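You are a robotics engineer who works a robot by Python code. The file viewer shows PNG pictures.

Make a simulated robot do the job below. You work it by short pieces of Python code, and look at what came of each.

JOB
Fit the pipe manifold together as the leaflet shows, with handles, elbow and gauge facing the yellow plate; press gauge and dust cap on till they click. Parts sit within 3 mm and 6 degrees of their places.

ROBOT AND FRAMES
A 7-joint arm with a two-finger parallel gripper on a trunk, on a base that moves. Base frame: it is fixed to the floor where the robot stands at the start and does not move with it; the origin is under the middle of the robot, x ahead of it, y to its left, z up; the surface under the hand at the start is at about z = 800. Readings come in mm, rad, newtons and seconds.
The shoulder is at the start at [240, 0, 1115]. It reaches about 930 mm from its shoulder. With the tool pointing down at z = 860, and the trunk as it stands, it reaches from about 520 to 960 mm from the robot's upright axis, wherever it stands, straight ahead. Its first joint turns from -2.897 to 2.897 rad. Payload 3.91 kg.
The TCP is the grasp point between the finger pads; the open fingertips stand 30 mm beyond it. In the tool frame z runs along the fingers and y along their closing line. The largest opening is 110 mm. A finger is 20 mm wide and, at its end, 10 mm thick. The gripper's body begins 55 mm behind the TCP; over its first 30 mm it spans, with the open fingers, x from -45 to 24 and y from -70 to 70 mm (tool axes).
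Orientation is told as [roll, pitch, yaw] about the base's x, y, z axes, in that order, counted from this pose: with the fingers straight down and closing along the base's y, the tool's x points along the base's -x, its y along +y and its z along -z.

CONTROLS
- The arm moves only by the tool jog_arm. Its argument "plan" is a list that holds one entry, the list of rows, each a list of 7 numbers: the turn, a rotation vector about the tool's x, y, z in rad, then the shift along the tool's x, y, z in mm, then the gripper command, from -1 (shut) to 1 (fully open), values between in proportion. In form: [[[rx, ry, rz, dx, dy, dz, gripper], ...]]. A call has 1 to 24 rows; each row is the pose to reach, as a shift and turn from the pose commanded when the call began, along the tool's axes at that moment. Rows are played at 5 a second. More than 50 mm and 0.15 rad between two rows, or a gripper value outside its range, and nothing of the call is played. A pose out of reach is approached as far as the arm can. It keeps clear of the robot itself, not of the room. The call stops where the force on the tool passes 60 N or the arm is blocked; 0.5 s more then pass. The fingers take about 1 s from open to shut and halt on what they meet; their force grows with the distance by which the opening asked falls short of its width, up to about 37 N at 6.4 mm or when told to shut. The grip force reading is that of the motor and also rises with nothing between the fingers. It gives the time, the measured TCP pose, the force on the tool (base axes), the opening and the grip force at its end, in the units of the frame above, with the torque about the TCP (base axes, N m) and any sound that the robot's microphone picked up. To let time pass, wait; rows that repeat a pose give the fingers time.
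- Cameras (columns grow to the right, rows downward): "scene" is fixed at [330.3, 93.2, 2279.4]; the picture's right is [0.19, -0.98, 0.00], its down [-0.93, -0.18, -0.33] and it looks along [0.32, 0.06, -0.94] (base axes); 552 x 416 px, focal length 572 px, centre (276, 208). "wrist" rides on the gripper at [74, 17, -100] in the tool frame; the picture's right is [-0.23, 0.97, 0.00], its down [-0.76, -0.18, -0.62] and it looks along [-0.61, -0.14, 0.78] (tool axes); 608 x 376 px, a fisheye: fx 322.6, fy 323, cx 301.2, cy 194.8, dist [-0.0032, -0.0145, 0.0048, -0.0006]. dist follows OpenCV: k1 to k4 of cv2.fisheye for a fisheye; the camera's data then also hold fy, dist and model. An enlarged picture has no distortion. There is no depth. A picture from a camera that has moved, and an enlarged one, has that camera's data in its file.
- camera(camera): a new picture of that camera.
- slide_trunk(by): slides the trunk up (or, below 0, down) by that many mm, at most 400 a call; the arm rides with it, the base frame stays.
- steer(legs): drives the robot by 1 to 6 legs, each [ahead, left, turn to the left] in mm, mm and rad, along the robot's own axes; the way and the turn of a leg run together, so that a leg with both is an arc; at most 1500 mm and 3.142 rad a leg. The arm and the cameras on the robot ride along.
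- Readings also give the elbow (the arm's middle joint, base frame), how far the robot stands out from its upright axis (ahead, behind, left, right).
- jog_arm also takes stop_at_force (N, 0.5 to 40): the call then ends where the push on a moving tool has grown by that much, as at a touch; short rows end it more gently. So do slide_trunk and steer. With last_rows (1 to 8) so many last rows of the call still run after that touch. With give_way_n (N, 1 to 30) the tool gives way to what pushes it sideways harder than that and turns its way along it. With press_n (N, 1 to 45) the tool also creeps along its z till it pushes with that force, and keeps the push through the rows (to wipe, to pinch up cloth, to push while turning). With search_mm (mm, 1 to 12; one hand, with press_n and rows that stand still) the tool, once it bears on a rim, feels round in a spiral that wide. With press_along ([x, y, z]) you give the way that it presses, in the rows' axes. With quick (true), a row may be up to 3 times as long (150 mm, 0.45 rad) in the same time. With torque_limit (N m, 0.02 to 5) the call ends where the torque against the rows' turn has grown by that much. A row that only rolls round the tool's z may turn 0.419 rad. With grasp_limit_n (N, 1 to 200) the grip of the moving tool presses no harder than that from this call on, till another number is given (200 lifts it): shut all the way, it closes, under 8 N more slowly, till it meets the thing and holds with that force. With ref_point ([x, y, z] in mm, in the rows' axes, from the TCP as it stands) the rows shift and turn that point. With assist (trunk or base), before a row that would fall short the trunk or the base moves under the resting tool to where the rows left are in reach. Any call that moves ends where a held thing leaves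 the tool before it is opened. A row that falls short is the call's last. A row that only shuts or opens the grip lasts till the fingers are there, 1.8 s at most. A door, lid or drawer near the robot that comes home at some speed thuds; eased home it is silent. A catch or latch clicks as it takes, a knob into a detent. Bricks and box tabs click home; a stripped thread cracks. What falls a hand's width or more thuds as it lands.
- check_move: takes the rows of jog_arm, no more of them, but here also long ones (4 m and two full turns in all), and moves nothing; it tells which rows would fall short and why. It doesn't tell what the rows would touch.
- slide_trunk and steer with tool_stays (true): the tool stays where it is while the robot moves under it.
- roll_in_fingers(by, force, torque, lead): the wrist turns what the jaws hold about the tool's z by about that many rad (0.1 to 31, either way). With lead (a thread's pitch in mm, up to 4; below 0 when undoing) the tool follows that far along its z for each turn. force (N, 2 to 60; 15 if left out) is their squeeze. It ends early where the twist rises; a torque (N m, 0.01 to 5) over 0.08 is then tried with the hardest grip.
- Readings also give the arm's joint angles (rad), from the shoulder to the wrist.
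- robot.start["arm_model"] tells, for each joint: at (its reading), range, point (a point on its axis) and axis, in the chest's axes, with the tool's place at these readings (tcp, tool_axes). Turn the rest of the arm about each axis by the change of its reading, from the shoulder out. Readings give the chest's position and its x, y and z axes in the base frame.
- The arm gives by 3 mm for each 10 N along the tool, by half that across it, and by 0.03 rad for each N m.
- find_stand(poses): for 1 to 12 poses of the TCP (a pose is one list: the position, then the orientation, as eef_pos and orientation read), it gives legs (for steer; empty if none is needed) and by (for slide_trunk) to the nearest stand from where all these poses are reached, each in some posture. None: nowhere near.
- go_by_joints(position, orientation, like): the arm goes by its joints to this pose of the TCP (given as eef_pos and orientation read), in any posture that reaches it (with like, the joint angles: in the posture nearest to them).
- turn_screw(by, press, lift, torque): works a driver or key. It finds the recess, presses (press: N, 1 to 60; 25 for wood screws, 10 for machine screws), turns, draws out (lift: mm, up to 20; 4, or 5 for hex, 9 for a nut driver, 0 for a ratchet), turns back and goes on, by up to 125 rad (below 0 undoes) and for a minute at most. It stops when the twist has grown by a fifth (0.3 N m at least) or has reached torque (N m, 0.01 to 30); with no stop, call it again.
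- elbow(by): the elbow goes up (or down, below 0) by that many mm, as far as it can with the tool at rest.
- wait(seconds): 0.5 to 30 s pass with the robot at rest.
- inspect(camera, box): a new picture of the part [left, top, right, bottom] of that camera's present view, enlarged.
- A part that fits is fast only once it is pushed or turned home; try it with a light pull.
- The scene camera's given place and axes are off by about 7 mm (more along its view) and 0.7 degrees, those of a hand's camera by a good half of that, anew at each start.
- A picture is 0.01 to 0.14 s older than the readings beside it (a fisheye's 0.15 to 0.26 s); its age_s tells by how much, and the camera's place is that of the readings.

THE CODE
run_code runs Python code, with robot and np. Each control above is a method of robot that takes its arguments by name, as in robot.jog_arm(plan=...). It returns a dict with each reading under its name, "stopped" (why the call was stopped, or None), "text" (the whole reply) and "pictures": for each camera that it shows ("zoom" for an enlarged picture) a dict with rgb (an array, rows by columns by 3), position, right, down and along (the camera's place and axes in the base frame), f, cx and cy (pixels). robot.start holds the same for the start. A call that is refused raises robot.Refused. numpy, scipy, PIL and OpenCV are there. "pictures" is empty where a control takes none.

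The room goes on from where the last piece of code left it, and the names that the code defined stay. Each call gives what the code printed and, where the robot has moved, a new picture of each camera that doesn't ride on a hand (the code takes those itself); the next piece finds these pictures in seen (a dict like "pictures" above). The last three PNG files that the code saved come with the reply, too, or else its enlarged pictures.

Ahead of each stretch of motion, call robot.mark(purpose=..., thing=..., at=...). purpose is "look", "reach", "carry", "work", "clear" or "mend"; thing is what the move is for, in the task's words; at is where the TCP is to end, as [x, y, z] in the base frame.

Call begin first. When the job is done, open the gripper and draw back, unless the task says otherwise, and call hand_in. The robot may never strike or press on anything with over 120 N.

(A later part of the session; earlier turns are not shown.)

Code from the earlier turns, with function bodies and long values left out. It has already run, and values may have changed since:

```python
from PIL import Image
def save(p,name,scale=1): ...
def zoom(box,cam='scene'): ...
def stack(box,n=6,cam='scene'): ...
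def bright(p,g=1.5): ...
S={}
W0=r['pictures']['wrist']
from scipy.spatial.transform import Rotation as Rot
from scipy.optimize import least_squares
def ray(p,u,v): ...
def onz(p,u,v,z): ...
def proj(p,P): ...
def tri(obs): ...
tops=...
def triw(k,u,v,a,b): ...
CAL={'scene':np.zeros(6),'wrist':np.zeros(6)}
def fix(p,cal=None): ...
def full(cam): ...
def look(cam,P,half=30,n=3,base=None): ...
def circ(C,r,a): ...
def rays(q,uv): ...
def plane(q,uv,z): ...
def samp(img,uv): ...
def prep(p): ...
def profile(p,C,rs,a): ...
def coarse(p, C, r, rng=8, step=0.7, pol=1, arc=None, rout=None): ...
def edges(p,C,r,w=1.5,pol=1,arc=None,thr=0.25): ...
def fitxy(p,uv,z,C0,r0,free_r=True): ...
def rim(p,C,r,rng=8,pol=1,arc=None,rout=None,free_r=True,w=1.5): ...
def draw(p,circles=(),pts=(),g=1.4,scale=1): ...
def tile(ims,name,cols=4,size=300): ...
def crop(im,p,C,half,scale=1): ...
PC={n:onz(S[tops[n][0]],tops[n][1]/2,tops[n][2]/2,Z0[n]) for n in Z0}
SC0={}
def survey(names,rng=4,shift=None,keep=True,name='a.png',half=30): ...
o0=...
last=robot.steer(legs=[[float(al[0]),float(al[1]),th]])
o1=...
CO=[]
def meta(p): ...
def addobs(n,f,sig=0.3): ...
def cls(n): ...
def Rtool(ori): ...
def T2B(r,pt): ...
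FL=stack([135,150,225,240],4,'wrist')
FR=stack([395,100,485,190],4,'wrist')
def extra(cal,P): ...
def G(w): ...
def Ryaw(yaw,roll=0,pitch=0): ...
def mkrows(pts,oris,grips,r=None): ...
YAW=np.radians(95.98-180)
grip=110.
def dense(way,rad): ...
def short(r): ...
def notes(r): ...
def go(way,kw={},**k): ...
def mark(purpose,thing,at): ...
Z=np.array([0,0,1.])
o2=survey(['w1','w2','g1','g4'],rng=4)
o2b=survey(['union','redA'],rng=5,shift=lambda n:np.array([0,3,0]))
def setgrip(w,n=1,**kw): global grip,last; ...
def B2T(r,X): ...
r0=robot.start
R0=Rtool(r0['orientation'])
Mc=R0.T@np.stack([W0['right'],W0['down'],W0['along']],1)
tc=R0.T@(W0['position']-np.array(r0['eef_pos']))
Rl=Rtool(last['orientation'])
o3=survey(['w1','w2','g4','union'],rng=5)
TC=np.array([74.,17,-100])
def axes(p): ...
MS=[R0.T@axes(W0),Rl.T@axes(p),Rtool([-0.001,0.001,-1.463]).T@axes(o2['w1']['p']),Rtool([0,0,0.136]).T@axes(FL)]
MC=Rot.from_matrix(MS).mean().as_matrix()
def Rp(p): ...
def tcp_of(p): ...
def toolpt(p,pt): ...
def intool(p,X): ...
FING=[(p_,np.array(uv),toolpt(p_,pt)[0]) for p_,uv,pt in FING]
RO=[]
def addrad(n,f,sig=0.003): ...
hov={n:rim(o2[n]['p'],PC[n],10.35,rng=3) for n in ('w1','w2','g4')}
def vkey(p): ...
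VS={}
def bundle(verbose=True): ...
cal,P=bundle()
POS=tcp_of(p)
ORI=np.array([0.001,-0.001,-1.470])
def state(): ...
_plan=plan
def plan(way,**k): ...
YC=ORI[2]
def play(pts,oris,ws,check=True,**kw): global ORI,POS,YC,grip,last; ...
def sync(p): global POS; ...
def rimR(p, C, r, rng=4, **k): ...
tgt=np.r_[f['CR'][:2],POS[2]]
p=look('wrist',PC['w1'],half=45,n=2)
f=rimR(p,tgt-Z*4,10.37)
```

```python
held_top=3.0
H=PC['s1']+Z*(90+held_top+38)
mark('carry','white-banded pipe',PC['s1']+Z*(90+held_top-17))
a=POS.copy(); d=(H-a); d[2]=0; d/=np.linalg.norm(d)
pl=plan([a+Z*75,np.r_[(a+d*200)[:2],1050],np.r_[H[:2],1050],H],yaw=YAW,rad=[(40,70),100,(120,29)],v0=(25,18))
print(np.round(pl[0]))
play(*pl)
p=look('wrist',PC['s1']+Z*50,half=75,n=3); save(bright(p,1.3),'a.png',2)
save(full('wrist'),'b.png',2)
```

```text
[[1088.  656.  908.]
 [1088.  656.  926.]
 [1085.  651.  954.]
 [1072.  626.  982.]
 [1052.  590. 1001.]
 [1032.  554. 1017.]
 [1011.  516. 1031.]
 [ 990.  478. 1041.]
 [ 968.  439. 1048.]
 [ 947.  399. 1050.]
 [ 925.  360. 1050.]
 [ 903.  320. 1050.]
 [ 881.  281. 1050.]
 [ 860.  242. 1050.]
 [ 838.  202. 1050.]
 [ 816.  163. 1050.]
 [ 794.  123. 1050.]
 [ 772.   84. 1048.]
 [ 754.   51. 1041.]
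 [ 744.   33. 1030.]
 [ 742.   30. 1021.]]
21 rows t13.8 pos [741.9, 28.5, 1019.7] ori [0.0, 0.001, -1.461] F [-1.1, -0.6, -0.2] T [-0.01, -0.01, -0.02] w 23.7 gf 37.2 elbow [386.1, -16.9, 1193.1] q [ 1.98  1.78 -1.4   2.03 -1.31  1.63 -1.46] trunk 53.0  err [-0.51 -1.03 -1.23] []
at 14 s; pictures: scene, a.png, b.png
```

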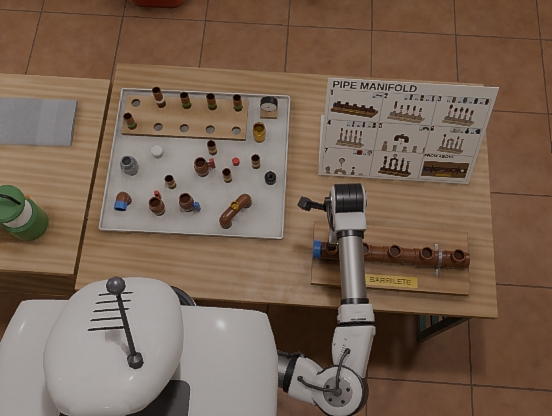

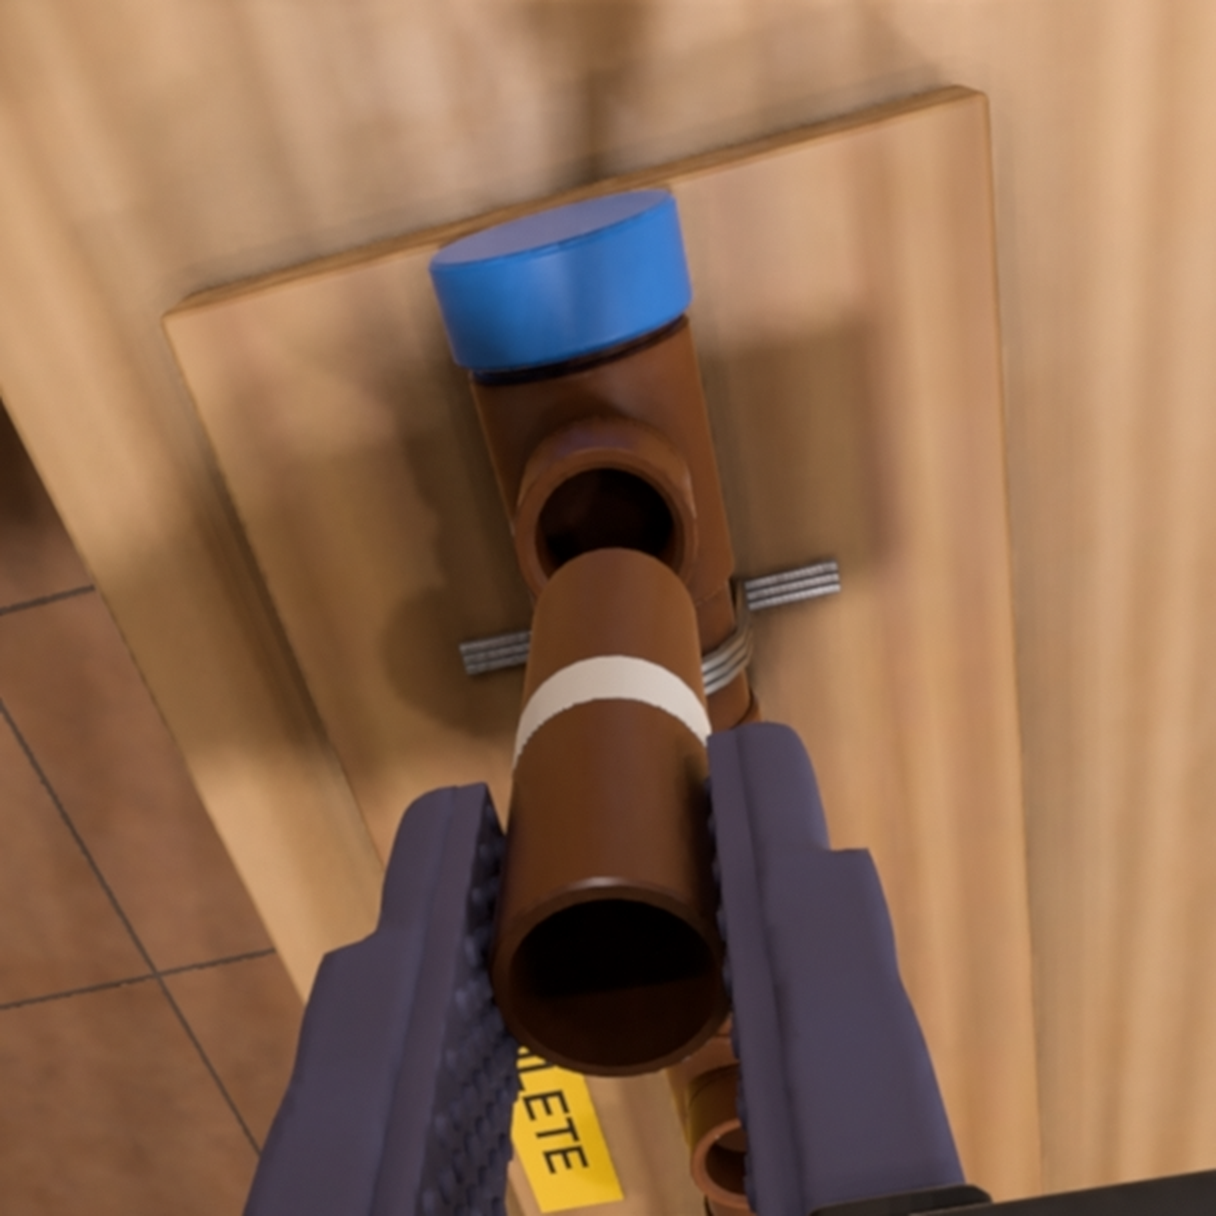

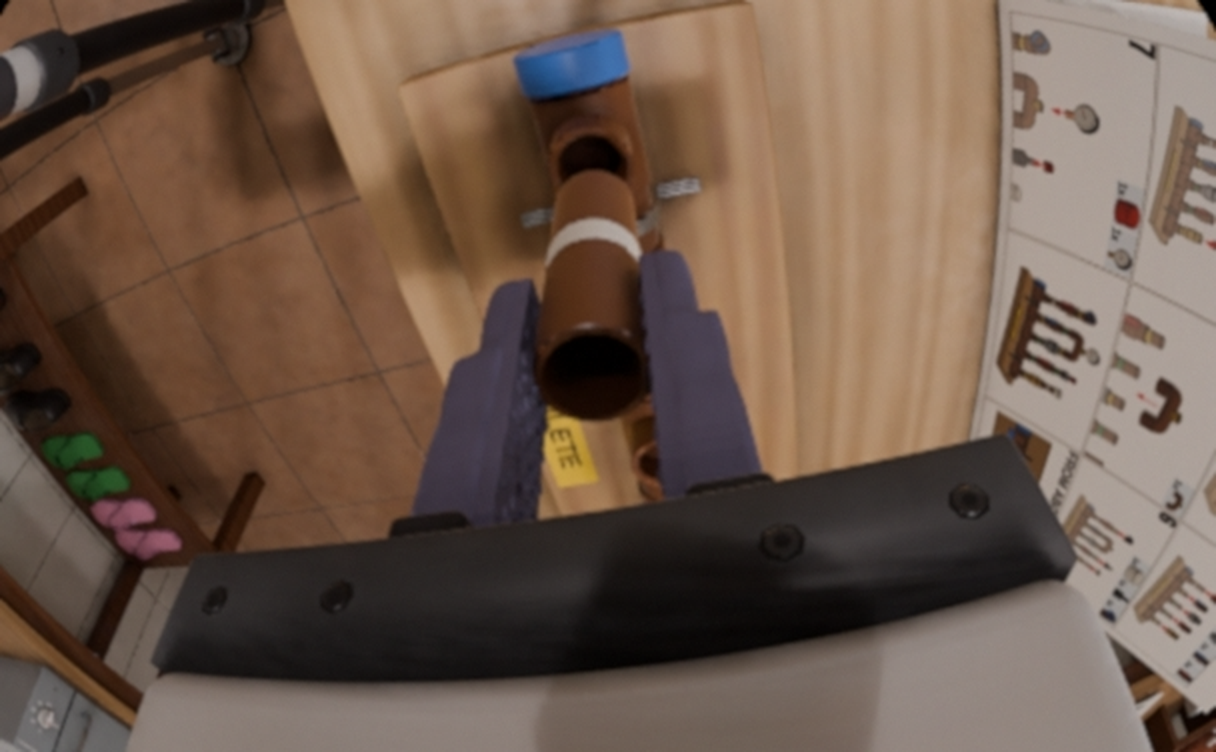

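```python
def toward(p,C,half,n=60):
    d=fix(p)['position']-np.array(C); return np.arctan2(d[1],d[0])+np.radians(np.linspace(-half,half,n))
wb=full('wrist'); T=tcp_of(wb); print('tcp',T,POS)
ps=look('wrist',PC['s1']+Z*15,half=32,n=4,base=wb)
pt=look('wrist',T-Z*3,half=22,n=4,base=wb)
ft=rimR(pt,T-Z*3,10.37,rng=2); print('top',intool(pt,ft['Cz']),intool(pt,ft['CR']),ft['r'],ft['n'],ft['sd'])
fs=rimR(ps,PC['s1'],12.7,rng=4,arc=toward(ps,PC['s1'],100)); print('sock',fs['Cz'],fs['CR'],fs['r'],fs['n'],fs['sd'])
B=ft['Cz']-Z*90
fb=rim(ps,B,12.5,rng=3,pol=0,arc=toward(ps,B,75),free_r=False,w=1.0); print('bottom',fb['C'],intool(ps,fb['C']),fb['r'],fb['n'],fb['sd'])
fb2=rim(ps,fb['C'],12.5,rng=0,pol=0,arc=toward(ps,B,80),w=.7); print('bottom',fb2['C'],fb2['r'],fb2['n'],fb2['sd'])
Image.fromarray(draw(ps,[(fs['C'],fs['r']),(fb['C'],12.5)],scale=2,g=2)).save('a.png')
Image.fromarray(draw(pt,[(ft['C'],ft['r']),(ft['C'],12.5)],scale=1.5,g=2.5)).save('b.png')
```

```text
tcp [ 742.68   29.93 1019.81] [ 742.41   29.53 1020.93]
top [[-1.59 -0.21  3.  ]] [[-0.2   0.14  1.12]] 10.560119528581172 85 0.031405887895371
sock [740.82  30.1  889.93] [740.52  28.22 884.28] 12.39740695725877 59 0.023447142591446767
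bottom [742.49  28.81 926.81] [[-1.31 -0.48 93.  ]] 12.5 60 0.05090566021034337
bottom [742.46  28.7  926.81] 12.590254587502917 60 0.043059757592531195
at 14 s; pictures: a.png, b.png
```

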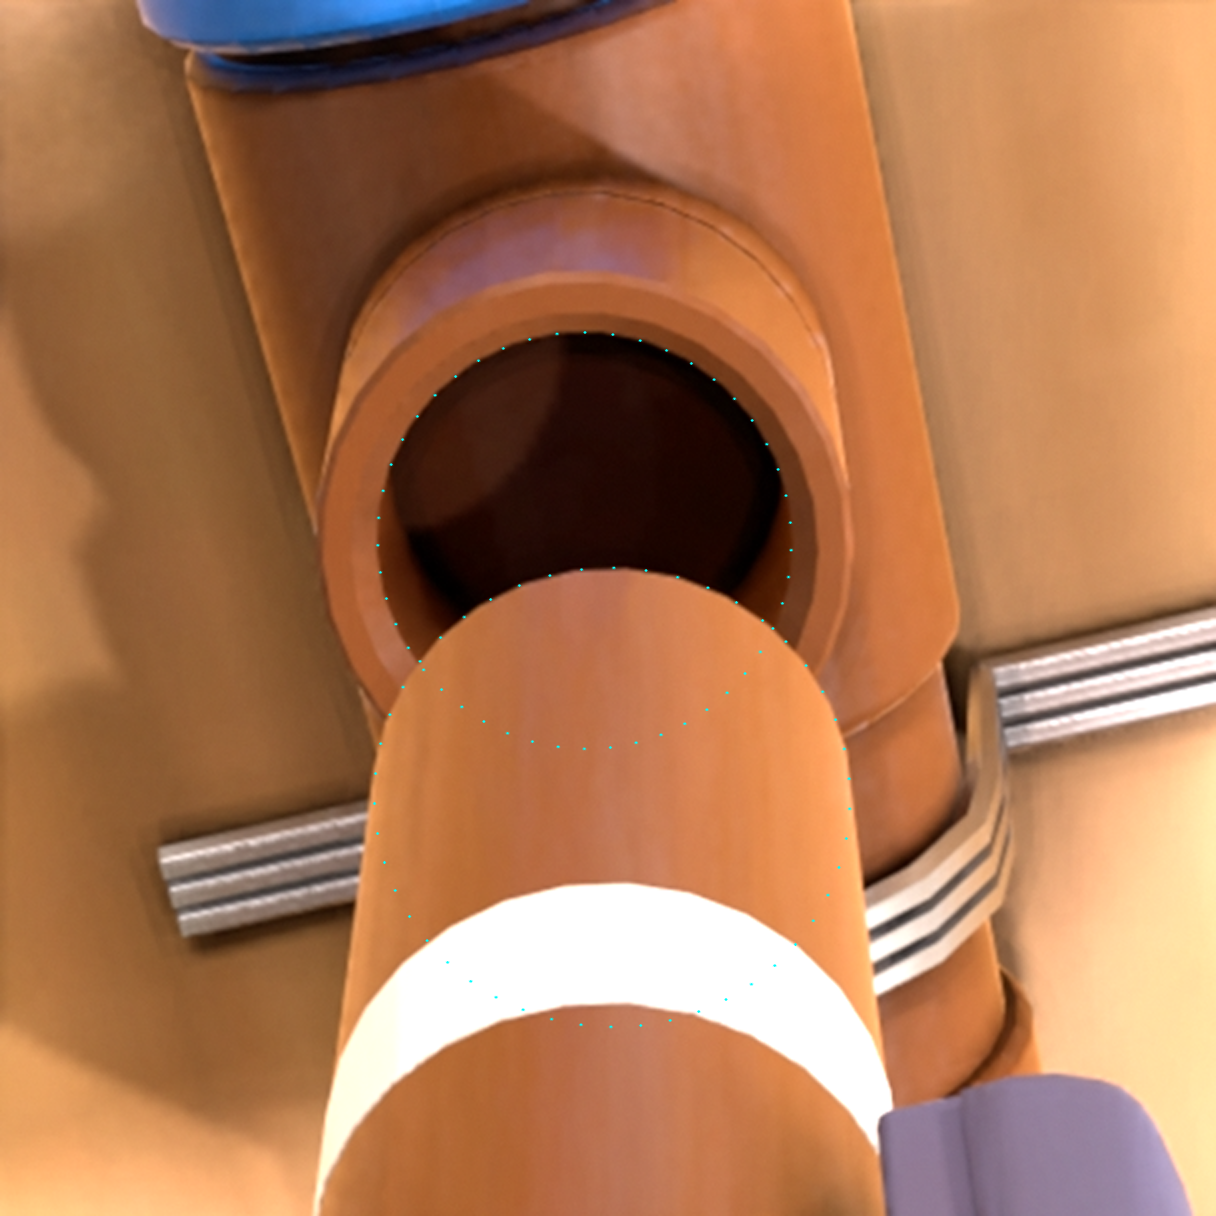

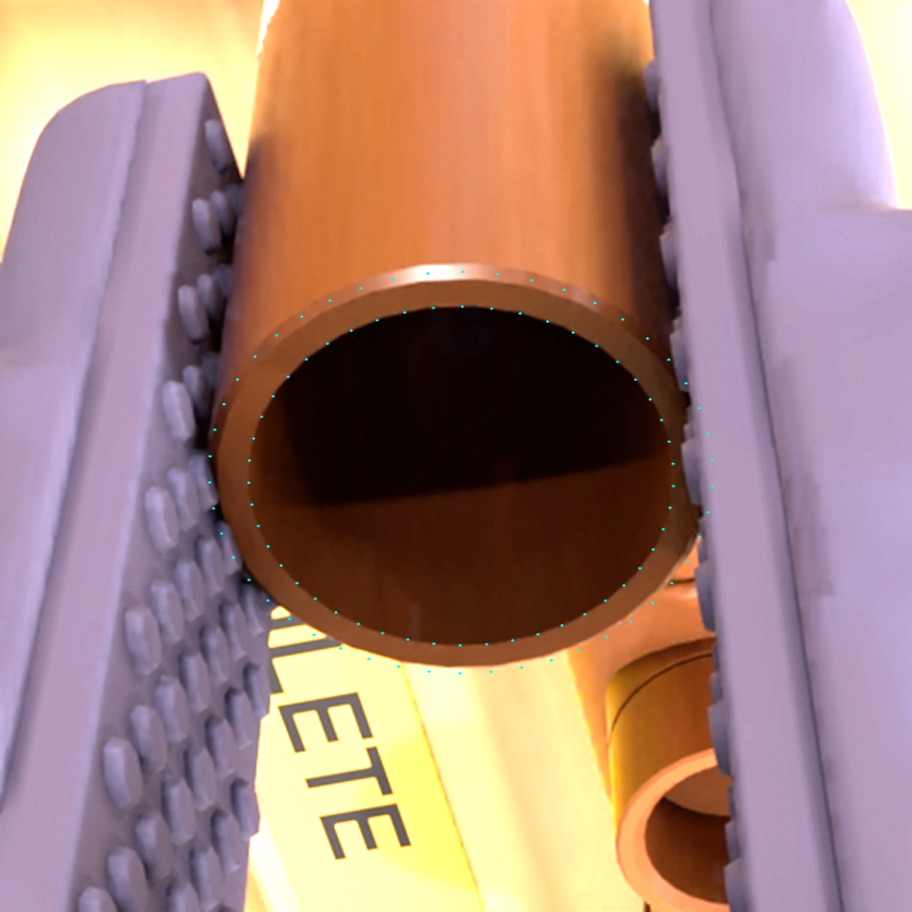

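```python
def unwrap(p,C,r0=10,r1=19,a0=0):
    rs=np.arange(r0,r1,0.025); a=a0+np.linspace(-np.pi,np.pi,360); q=fix(p)
    P_=np.array(C,float)+rs[:,None,None]*np.stack([np.cos(a),np.sin(a),0*a],1)[None]
    uv=proj(q,P_.reshape(-1,3)).reshape(len(rs),len(a),2); im=np.clip(samp(np.asarray(p['rgb'],float),uv)*2,0,255).astype(np.uint8).copy()
    for r in range(int(r0)+1,int(r1)): im[int((r-r0)/0.025),::6]=(0,255,255)
    return im
a0=np.radians(83)
f1=rim(o0['s4']['p'],PC['s4'],12.7,rng=3); f2=rim(SC0['s1'],PC['s1'],12.6,rng=1,w=.6); f3=rim(o0['s1']['p'],PC['s1'],12.7,rng=3)
print(f1['r'],f2['r'],f3['r'],fs['r'])
Image.fromarray(np.hstack([unwrap(ps,fs['C'],a0=a0),unwrap(f1['p'],f1['C'],a0=a0),unwrap(f2['p'],f2['C'],a0=a0)])).save('a.png')
# board corners, seen now and in the scene picture
qq=fix(p); qs=fix(S['M'])
for (u,v),(a,b) in [((163,317),(70,728)),((988,94),(108,41)),((460,645),(430,587)),((836,562),(442,217))]:
    print(tri([(qq,u/2,v/2),(qs,a/2,b/2)]),onz(qq,u/2,v/2,816),onz(qs,a/2,b/2,816))
```

```text
12.667204161577573 12.97164395661116 12.60339494163498 12.39740695725877
(array([654.47,  64.43, 826.33]), [0.36754404227800813, 0.36754404227805965]) [651.09  62.56 816.  ] [656.7   64.59 816.  ]
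(array([814.54,  83.23, 843.44]), [0.18082367056873566, 0.1808236705687891]) [820.48  81.03 816.  ] [823.92  82.89 816.  ]
(array([701.27, -11.04, 828.4 ]), [0.8995887848739557, 0.8995887848741608]) [698.55 -15.24 816.  ] [705.03 -12.65 816.  ]
(array([788.88,  -0.83, 831.38]), [1.1764580047927773, 1.1764580047927298]) [789.74  -5.78 816.  ] [794.82  -2.47 816.  ]
at 14 s; pictures: a.png
```

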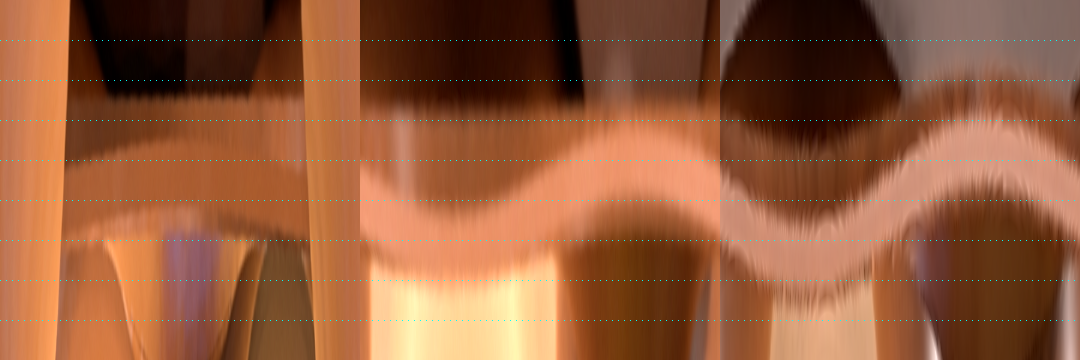

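```python
sync(wb)
t1=POS+np.array([-1.85,0,-33])
go([t1],vmax=20,acc=10)
def down(d,F,step=4,xy=(0,0)):
    n=int(np.ceil(d/step)); a=POS.copy()
    pts=[a+np.array([xy[0],xy[1],-d*(i+1)/n]) for i in range(n)]
    return play(pts,[ORI]*n,[grip]*n,stop_at_force=F)
mark('work','white-banded pipe',t1-Z*24)
down(30,8)
p=look('wrist',PC['s1']+Z*30,half=60,n=2); save(bright(p,1.5),'a.png',1.5); print(tcp_of(p))
```

```text
4 rows t14.9 pos [739.3, 28.9, 987.3] ori [0.0, 0.001, -1.461] F [-0.6, -0.7, 0.1] T [-0.03, 0.05, 0.01] w 23.7 gf 36.9 elbow [381.8, -14.9, 1179.6] q [ 1.99  1.74 -1.46  2.06 -1.37  1.58 -1.45] trunk 53.0  err [-1.53 -1.03  0.49] []
8 rows t17.1 pos [740.7, 30.2, 964.0] ori [0.006, 0.001, -1.466] F [0.7, 0.4, 0.5] T [0.01, -0.03, -0.03] w 23.7 gf 37.1 elbow [384.1, -20.6, 1168.6] q [ 1.98  1.72 -1.5   2.08 -1.41  1.56 -1.44] trunk 53.0 STOPPED stopped in row 8: the force on the tool changed by as much as was asked; the commanded pose now lies on the row's line, as far along as the tool got err [-0.13  0.27  7.19] ["stopped in row 8: the force on the tool changed by as much as was asked; the commanded pose now lies on the row's line, as far along as the tool got"]
[740.44  28.81 965.69]
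at 17 s; pictures: scene, a.png
```

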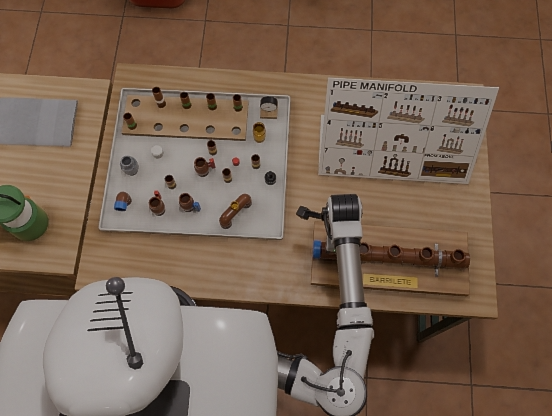

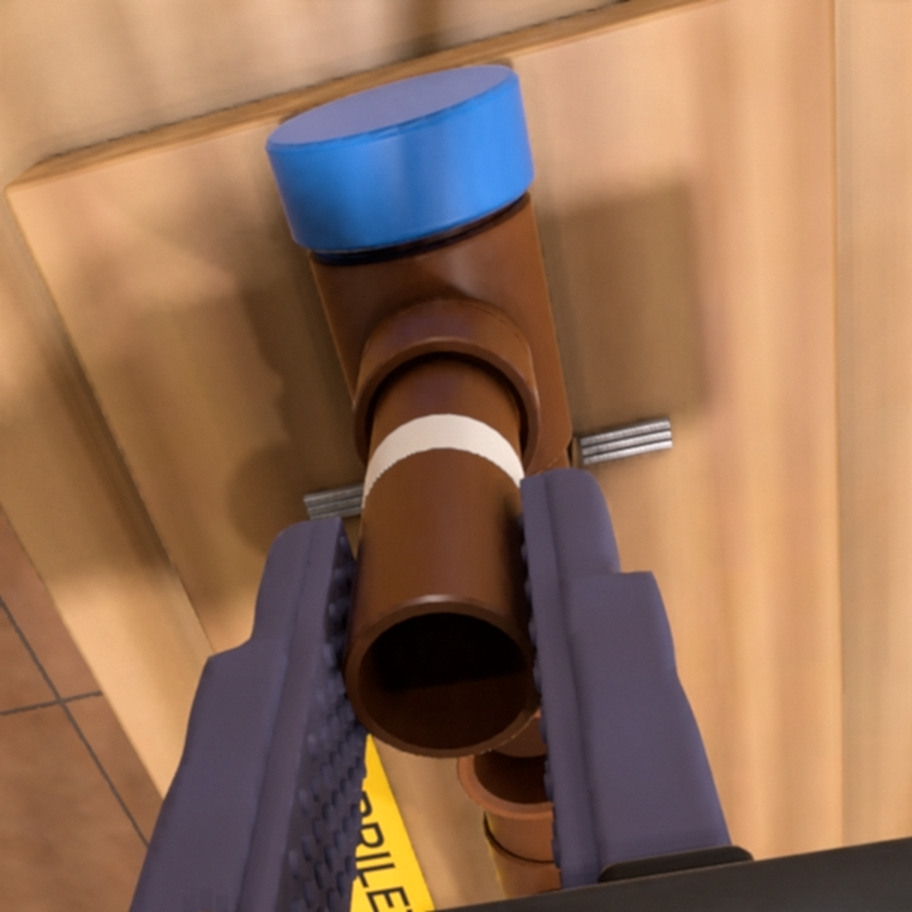

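```python
def depthscan(p,C,r,zs,half=50,far=True):
    a=toward(p,C,half)+(np.pi if far else 0); g=prep(p); q=fix(p); out=[]
    for dz in zs:
        i=samp(g,proj(q,circ(C+Z*dz,r-.25,a))); o=samp(g,proj(q,circ(C+Z*dz,r+.25,a))); out.append(np.linalg.norm((o-i).mean(0)))
    out=np.array(out); k=[j for j in range(1,len(zs)-1) if out[j]>=out[j-1] and out[j]>out[j+1]]; k=sorted(k,key=lambda j:-out[j])[:3]
    return [(float(round(zs[j],1)),float(round(out[j],2))) for j in k]
zs=np.arange(-30,-4,0.1)
print('s4 depth',depthscan(f1['p'],f1['C'],12.65,zs))
for n in ('redB','blue','brass'):
    f=rim(o1[n]['p'],PC[n],12.7,rng=3); print(n,f['r'],depthscan(f['p'],f['C'],f['r'],zs,35))
f=rim(o1['bridge']['p'],PC['bridge'],8.45,rng=3); print('bridge',f['r'],depthscan(f['p'],f['C'],f['r'],zs,35))
def press(F,n=3,**kw):
    global last,POS
    z0=last['eef_pos'][2]
    last=robot.jog_arm(plan=[[[0,0,0,0,0,0,G(grip)]]*n],press_n=F,**kw); POS=np.array(last['eef_pos'],float); print('press',short(last),notes(last)); return last
press(15)
p2=look('wrist',PC['s1']+Z*30,half=60,n=2); save(bright(p2,1.5),'a.png',1.5); print(tcp_of(p2))
```

```text
s4 depth [(-16.1, 1.74), (-18.0, 0.62), (-14.2, 0.47)]
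redB 12.66387627639312 [(-16.1, 1.67), (-12.9, 0.19), (-11.3, 0.15)]
blue 12.696659606500921 [(-16.1, 1.71), (-13.4, 0.21), (-5.8, 0.06)]
brass 12.861642810508995 [(-16.3, 1.23), (-14.5, 0.5), (-29.5, 0.14)]
bridge 8.418630423465556 [(-14.3, 4.65), (-4.7, 0.9), (-11.5, 0.86)]
press t17.9 pos [740.3, 30.2, 963.9] ori [0.011, 0.0, -1.464] F [1.3, 1.4, 14.2] T [0.06, -0.08, -0.03] w 23.7 gf 37.4 elbow [380.5, -21.8, 1169.1] q [ 1.98  1.71 -1.5   2.08 -1.42  1.55 -1.44] trunk 53.0  ['mean force: [1.58, 0.43, 10.36]', "joints allow a turn about the tool's z of: [3.142, -1.571]"]
[741.32  30.31 964.33]
at 18 s; pictures: scene, a.png
```

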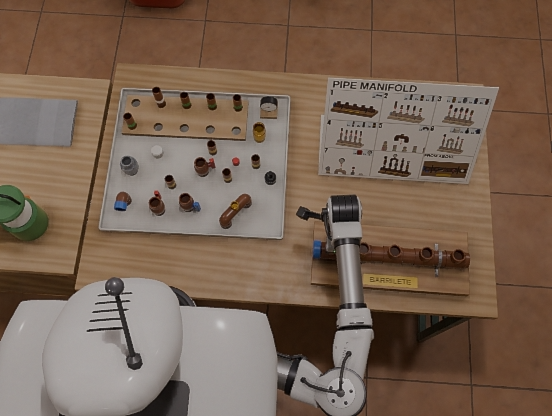

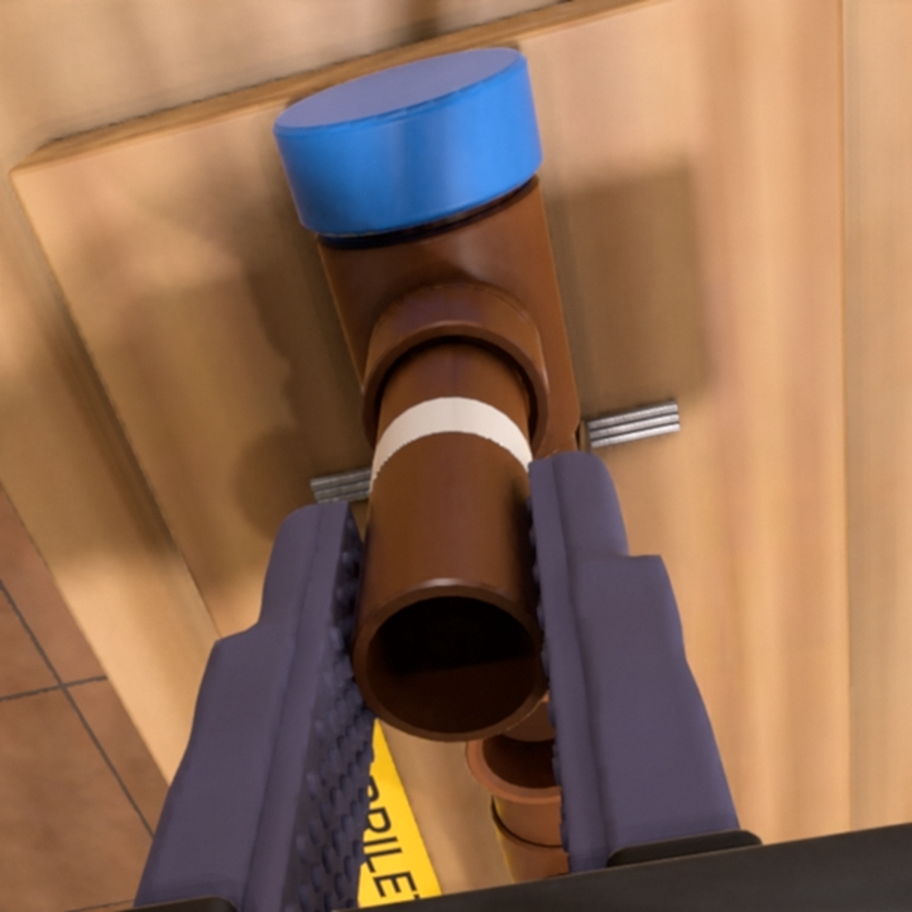

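```python
def rel(d,w=None,n=1,**kw):
    a=POS+np.array(d,float); return play([a]*n,[ORI]*n,[grip if w is None else w]*n,check=False,**kw)
rel([0,0,6.0],n=3)
p3=look('wrist',PC['s1']+Z*30,half=60,n=2); save(bright(p3,1.5),'a.png',1.5); print(tcp_of(p3))
```

```text
3 rows t18.5 pos [740.2, 30.1, 964.0] ori [0.011, 0.0, -1.464] F [2.4, 1.0, 3.1] T [0.03, -0.18, -0.02] w 23.7 gf 37.0 elbow [380.5, -19.1, 1171.5] q [ 1.99  1.71 -1.5   2.08 -1.41  1.55 -1.45] trunk 53.0  err [-0.1 -0.1 -5.9] ['mean force: [2.41, 0.65, 3.2]']
[741.25  30.19 964.48]
at 19 s; pictures: scene, a.png
```

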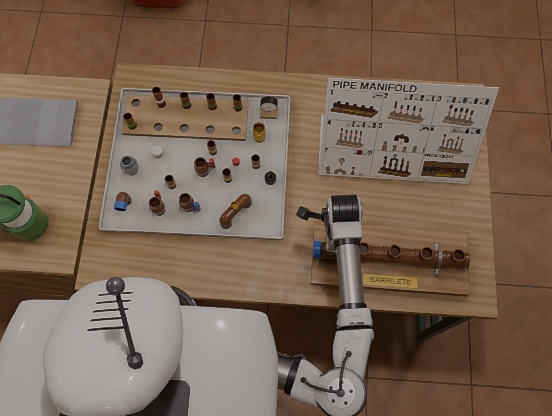

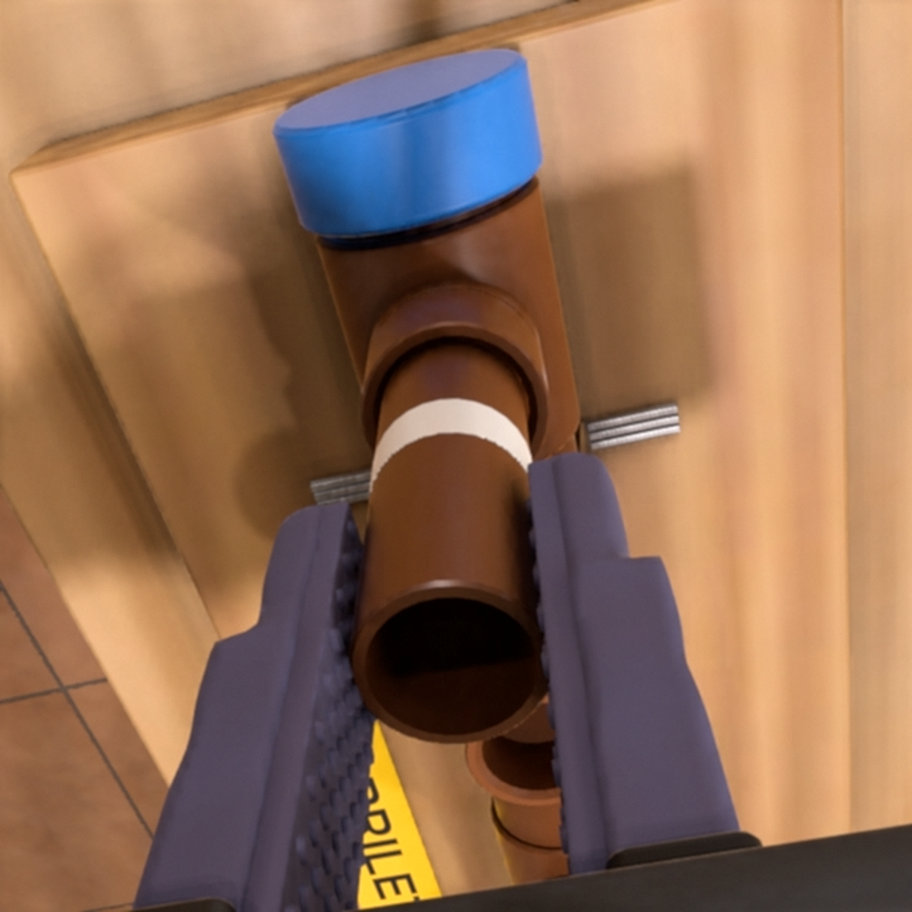

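```python
rel([0,0,4.0],n=3)
p3=look('wrist',PC['s1']+Z*30,half=60,n=2); save(bright(p3,1.5),'a.png',1.5); print(tcp_of(p3))
```

```text
3 rows t19.2 pos [740.3, 31.4, 967.9] ori [0.011, 0.002, -1.464] F [2.5, -0.3, -1.2] T [-0.01, -0.19, 0.02] w 23.7 gf 37.3 elbow [378.2, -17.7, 1170.2] q [ 1.99  1.72 -1.5   2.08 -1.41  1.56 -1.45] trunk 53.0  err [ 0.   1.2 -6. ] ['mean force: [2.15, 0.28, -1.5]']
[741.64  29.99 968.03]
at 19 s; pictures: scene, a.png
```

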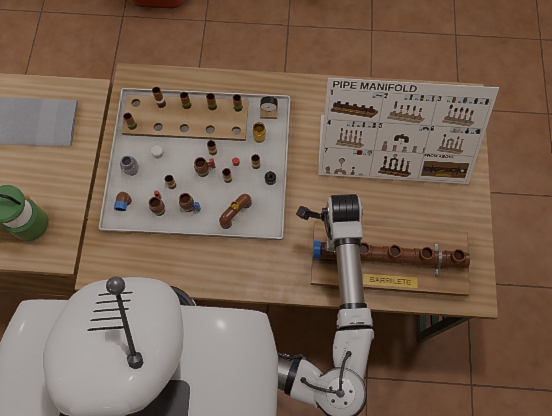

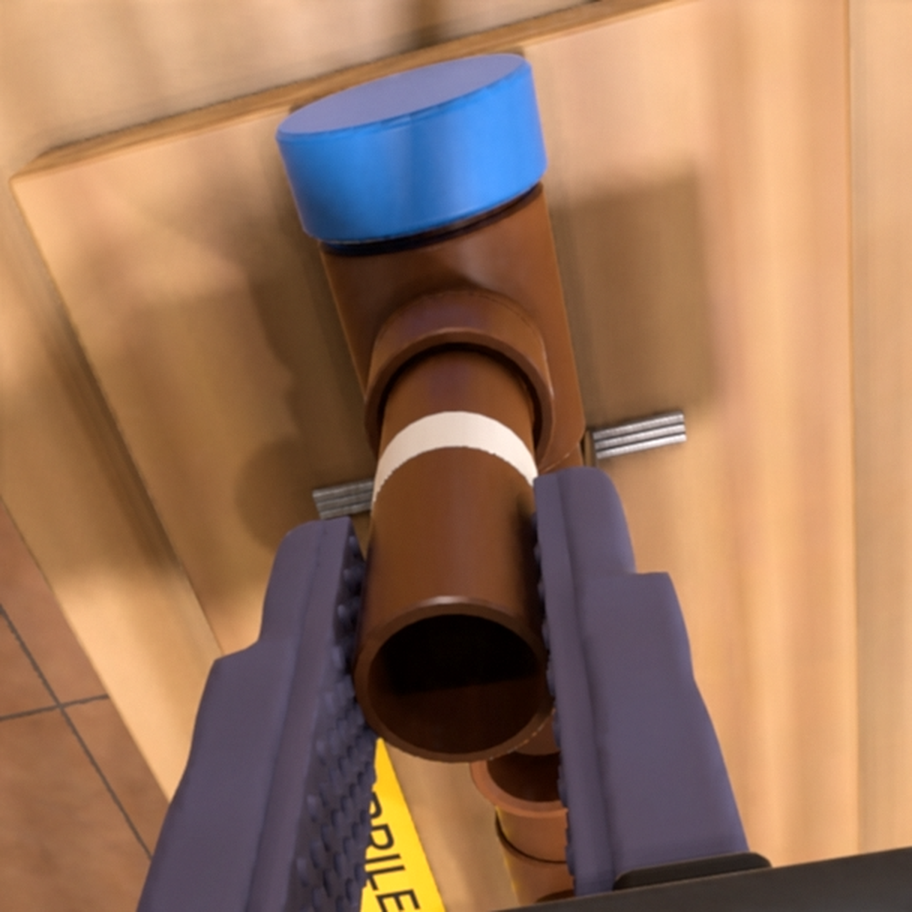

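```python
POS=np.array(last['eef_pos'],float)
press(30,n=7)
p3=look('wrist',PC['s1']+Z*30,half=60,n=2); print(tcp_of(p3))
```

```text
press t20.8 pos [741.1, 30.4, 964.1] ori [0.01, -0.001, -1.464] F [2.7, 0.1, 31.4] T [0.09, -0.05, 0.01] w 23.7 gf 37.0 elbow [381.3, -19.1, 1162.2] q [ 1.99  1.71 -1.51  2.08 -1.42  1.55 -1.44] trunk 53.0  ['mean force: [1.99, 0.95, 20.98]', "joints allow a turn about the tool's z of: [3.316, -1.571]"]
[740.33  29.55 964.84]
at 21 s; pictures: scene, 404_zoom.png, 405_zoom.png
```

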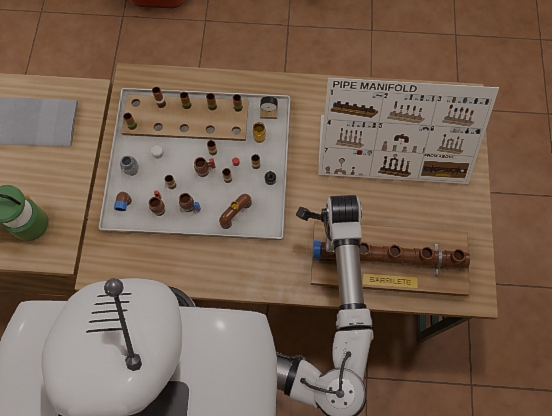

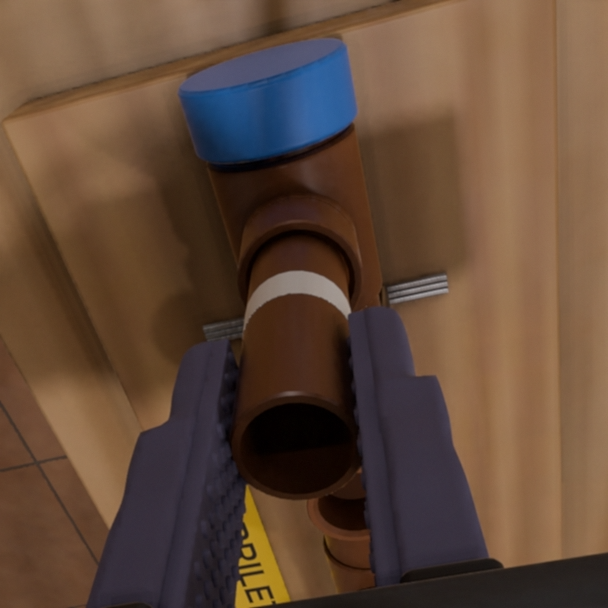

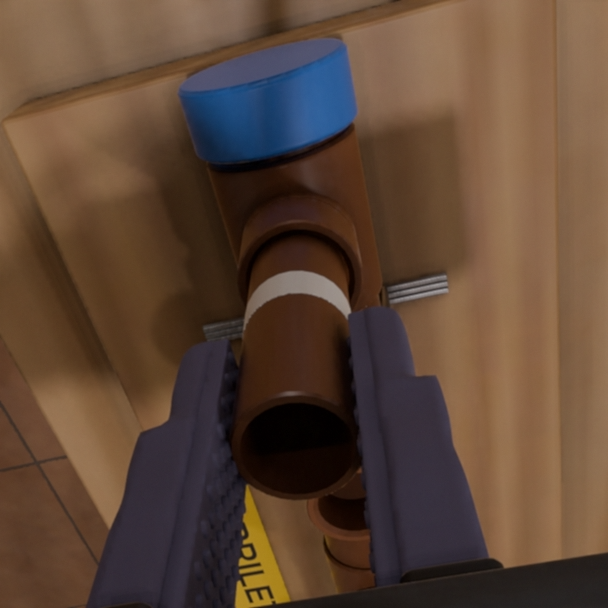

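```python
mark('clear','white-banded pipe',POS+Z*50)
a=POS.copy(); play([a+Z*7,a+Z*11.5],[ORI]*2,[0,0],check=False)
setgrip(42)
wb=full('wrist'); sync(wb); print(POS,np.round(Rot.from_matrix(Rp(wb)@np.diag([-1.,1,-1])).as_euler('xyz'),4))
# world model for clearance checks
qs=fix(SC0['dust'])
for n,z in dict(elbow=850,wcap=826,dust=818,barb=852,gauge=872).items():
    k,u,v,_=tops[n]; PC[n]=onz(fix(S[k]),u/2,v/2,z)
OB={n:(PC[n][:2].copy(),12.5,PC[n][2]) for n in PC if cls(n) in ('w','g','y') and n!='w1'}
for n in ('redA','redB','blue'): OB[n]=(PC[n][:2].copy(),21,PC[n][2]+2)
OB['union']=(PC['union'][:2].copy(),24,870); OB['brass']=(PC['brass'][:2].copy(),19,871)
OB['gauge']=(PC['gauge'][:2].copy(),26,876); OB['barb']=(PC['barb'][:2].copy(),17,853); OB['wcap']=(PC['wcap'][:2].copy(),17,827); OB['dust']=(PC['dust'][:2].copy(),11,820); OB['elbow']=(PC['elbow'][:2].copy(),30,862)
for n,(k,u,v,z) in dict(redAh=('C',535,528,860),redBh=('D',337,205,860),blueh=('C',944,645,860)).items():
    X=onz(fix(S[k]),u/2,v/2,z); OB[n]=(X[:2],7,z); d=X-PC[n[:-1]]; print(n,X,np.degrees(np.arctan2(d[1],d[0])),np.hypot(*d[:2]))
for n,(u,v) in dict(br1=(460,742),br2=(632,568)).items(): X=onz(fix(S['D']),u/2,v/2,804); OB[n]=(X[:2],17,858); print(n,X)
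OB['bridge']=(PC['bridge'][:2].copy(),25,873)
for i in range(1,6): OB['c%d'%i]=(PC['s%d'%i][:2].copy(),17,892)
OB['c1']=(OB['c1'][0],17,964)
def boxpts(x,y,z,s=6):
    ax=[np.linspace(a,b,max(2,int((b-a)/s)+1)) for a,b in (x,y,z)]; Pn=np.stack(np.meshgrid(*ax),-1).reshape(-1,3)
    m=np.zeros(len(Pn),bool)
    for j,(a,b) in enumerate((x,y,z)): m|=(Pn[:,j]==a)|(Pn[:,j]==b)
    return Pn[m]
def handpts(w,held=None):
    L=[boxpts((-45,24),(-70,70),(-110,-55),12),boxpts((50,100),(-8,42),(-125,-78),12)]
    for s in(1,-1):
        for b in (boxpts((-10,10),(w/2,w/2+10),(12,30)),boxpts((-10,10),(w/2,w/2+19),(-55,12))): L.append(b*np.array([1,s,1]))
    if held:
        r,z0,z1=held[:3]; a=np.linspace(0,2*np.pi,16,endpoint=False)
        for ox in (held[3] if len(held)>3 else [0]): L+=[circ([ox,0,z],r,a) for z in np.linspace(z0,z1,5)]
    return np.vstack(L)
LN=np.array([0.994,0.107]); 
def clearance(pl,held=None,skip=(),skipz=None):
    pts,oris,ws=pl; pts=np.vstack([POS,pts]); oris=np.vstack([ORI,oris]); ws=np.r_[grip,ws]; best={}
    for t in np.arange(0,len(pts)-1+1e-6,0.25):
        i=min(int(t),len(pts)-2); k=t-i; P_=pts[i]*(1-k)+pts[i+1]*k; o=oris[i]*(1-k)+oris[i+1]*k; w=ws[i]*(1-k)+ws[i+1]*k
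        X=P_+handpts(last['width'] if held else w,held)@Rtool(o).T
        for n,(c,r,top) in OB.items():
            if n in skip and np.linalg.norm(P_[:2]-c)<4: continue
            d=np.hypot(np.maximum(np.linalg.norm(X[:,:2]-c,axis=1)-r,0),np.maximum(X[:,2]-top,0)).min()
            best[n]=min(best.get(n,1e9),d)
        u=(X[:,:2]-np.array([969,92]))@LN; v=(X[:,:2]-np.array([969,92]))@np.array([-LN[1],LN[0]])
        d=np.hypot(np.maximum(np.maximum((X[:,2]-800)*0.5-u*0.866,X[:,2]-1050),0),np.maximum(v-5,0)).min(); best['leaflet']=min(best.get('leaflet',1e9),d)
    return [(n,int(d)) for n,d in sorted(best.items(),key=lambda x:x[1])[:4]]
def arch(goal,up,zt,via=None,dn=None,yaw=None,w=None,wspan=None,v0=(20,18),zt2=None,**k):
    # straight up by `up`, over at height zt, straight down over the last dn
    a=POS.copy(); g=np.array(goal,float); zt2=zt if zt2 is None else zt2
    way=[np.r_[a[:2],zt]]+([] if via is None else [np.array(via,float)])+[np.r_[g[:2],zt2],g]
    rad=[(max(zt-a[2]-up,3),90)]+([] if via is None else [130])+[(100,max(zt2-g[2]-dn,3))]
    return plan(way,yaw=yaw,w=w,rad=rad,span=(up+10,dn+15),wspan=wspan or (up+10,dn+60),v0=v0,**k)
pl=arch(PC['y3']+Z*5,up=34,zt=1025,zt2=940,dn=35,yaw=YAW,w=42)
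print(len(pl[0]),clearance(pl,skip=('c1','y3')))
```

```text
2 rows t21.4 pos [740.9, 30.8, 965.2] ori [0.005, 0.0, -1.464] F [1.1, -0.2, 2.0] T [0.01, -0.07, 0.02] w 23.7 gf 36.9 elbow [378.2, -19.8, 1168.4] q [ 1.98  1.72 -1.5   2.08 -1.41  1.56 -1.44] trunk 53.0  err [ -0.2   0.4 -10.4] []
grip t22.2 pos [739.2, 30.9, 963.7] ori [0.003, 0.0, -1.464] F [0.0, 0.3, -0.3] T [0.01, 0.01, -0.05] w 41.6 gf 0.1 elbow [378.9, -19.5, 1168.4] q [ 1.99  1.71 -1.5   2.08 -1.41  1.55 -1.45] trunk 53.0  ['mean force: [0.55, 0.31, 0.82]', "joints allow a turn about the tool's z of: [2.967, -1.571]"]
[740.91  29.09 963.9 ] [ 0.    0.   -1.46]
redAh [814.26 512.71 860.  ] 10.398300908302136 32.669850976202106
redBh [932.39 387.66 860.  ] -59.351983696353685 31.875181395440386
blueh [801.9  399.09 860.  ] -99.53176791697828 32.35035044676534
br1 [779.07 318.8  804.  ]
br2 [847.46 276.4  804.  ]
14 [('c1', 12), ('dust', 14), ('y3', 25), ('redBh', 26)]
at 22 s; pictures: scene
```

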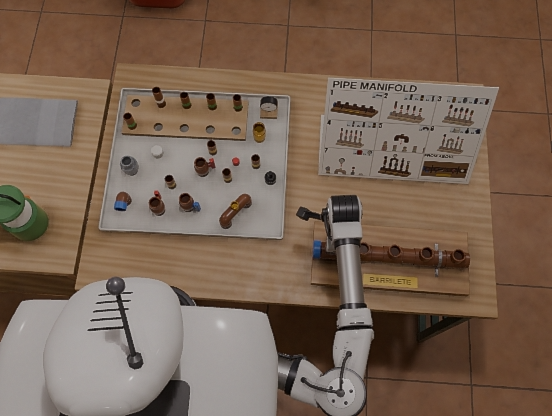

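```python
def arrive(n,r,half=32,rng=4,**k):
    wb=full('wrist'); sync(wb)
    p=look('wrist',PC[n],half=half,n=2,base=wb); f=rimR(p,PC[n],r,rng=rng,**k)
    print(n,'byz',intool(p,f['Cz'])[0],'byR',intool(p,f['CR'])[0],'r %.2f n %d sd %.2f'%(f['r'],f['n'],f['sd']),'vs map',(f['Cz']-PC[n])[:2])
    Image.fromarray(draw(p,[(f['C'],f['r'])],scale=1,g=1.6)).save('a.png'); return f
mark('reach','yellow-banded pipe',PC['y3']+Z*5)
play(*pl)
f=arrive('y3',10.42)
```

```text
14 rows t25.5 pos [906.7, 341.5, 857.9] ori [-0.002, 0.0, -1.466] F [-0.2, -0.4, 0.1] T [0.02, 0.0, -0.04] w 41.6 gf 0.1 elbow [690.5, 65.9, 1143.1] q [ 1.06  1.67 -1.78  1.94 -1.55  1.35 -0.68] trunk 53.0  err [-0.86  0.28 -1.01] []
y3 byz [-1.   -1.26  3.67] byR [-0.91 -1.24  3.55] r 10.43 n 90 sd 0.02 vs map [-1.26  0.09]
at 26 s; pictures: scene, a.png
```

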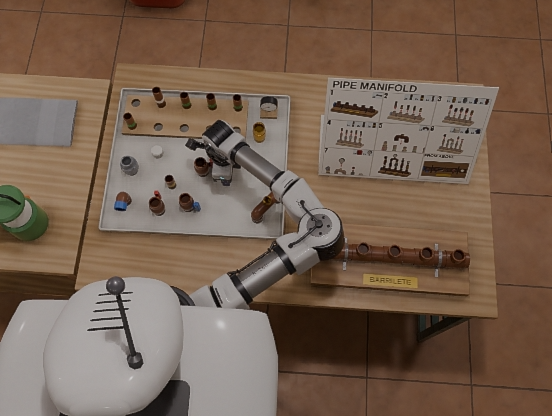

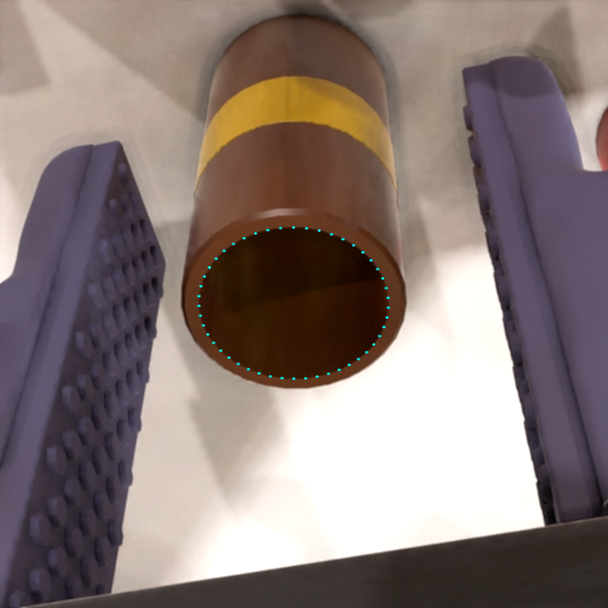

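```python
def shut(C,dz=0,**kw):
    t=np.r_[C[:2],POS[2]+dz]; w0=grip
    if np.linalg.norm(t-POS)<0.7: return setgrip(0,**kw)
    return play([t]*3,[ORI]*3,[w0,0,0],check=False,**kw)
def heldtop(r=10.42,z=4,half=22,**k):
    wb=full('wrist'); T=tcp_of(wb); p=look('wrist',T-Z*z,half=half,n=2,base=wb); f=rimR(p,T-Z*z,r,rng=3,**k)
    print('held top byz',intool(p,f['Cz'])[0],'byR',intool(p,f['CR'])[0],'n',f['n'],'sd %.2f'%f['sd']); return f
shut(f['Cz']); ht=POS[2]-PC['y3'][2]; g=heldtop(z=ht)
del OB['y3']
H=PC['s2']+Z*(50+ht+37)
pl=arch(H,up=30,zt=960,via=[850,60,1015],zt2=1005,dn=3,yaw=YAW)
print(len(pl[0]),clearance(pl,held=(12.5,ht,ht+50)))
```

```text
3 rows t27.0 pos [906.6, 340.4, 857.9] ori [-0.002, 0.0, -1.466] F [0.8, 0.7, 0.0] T [0.0, 0.0, 0.01] w 23.6 gf 37.6 elbow [684.4, 64.4, 1143.7] q [ 1.07  1.67 -1.78  1.94 -1.55  1.34 -0.68] trunk 53.0  err [ 0.29 -0.91  0.32] ['mean force: [-0.14, -0.25, 0.3]']
held top byz [0.39 0.02 3.67] byR [0.49 0.04 3.53] n 87 sd 0.06
15 [('dust', 23), ('c1', 25), ('redBh', 26), ('c2', 34)]
at 27 s; pictures: scene, 419_zoom.png, 420_zoom.png
```

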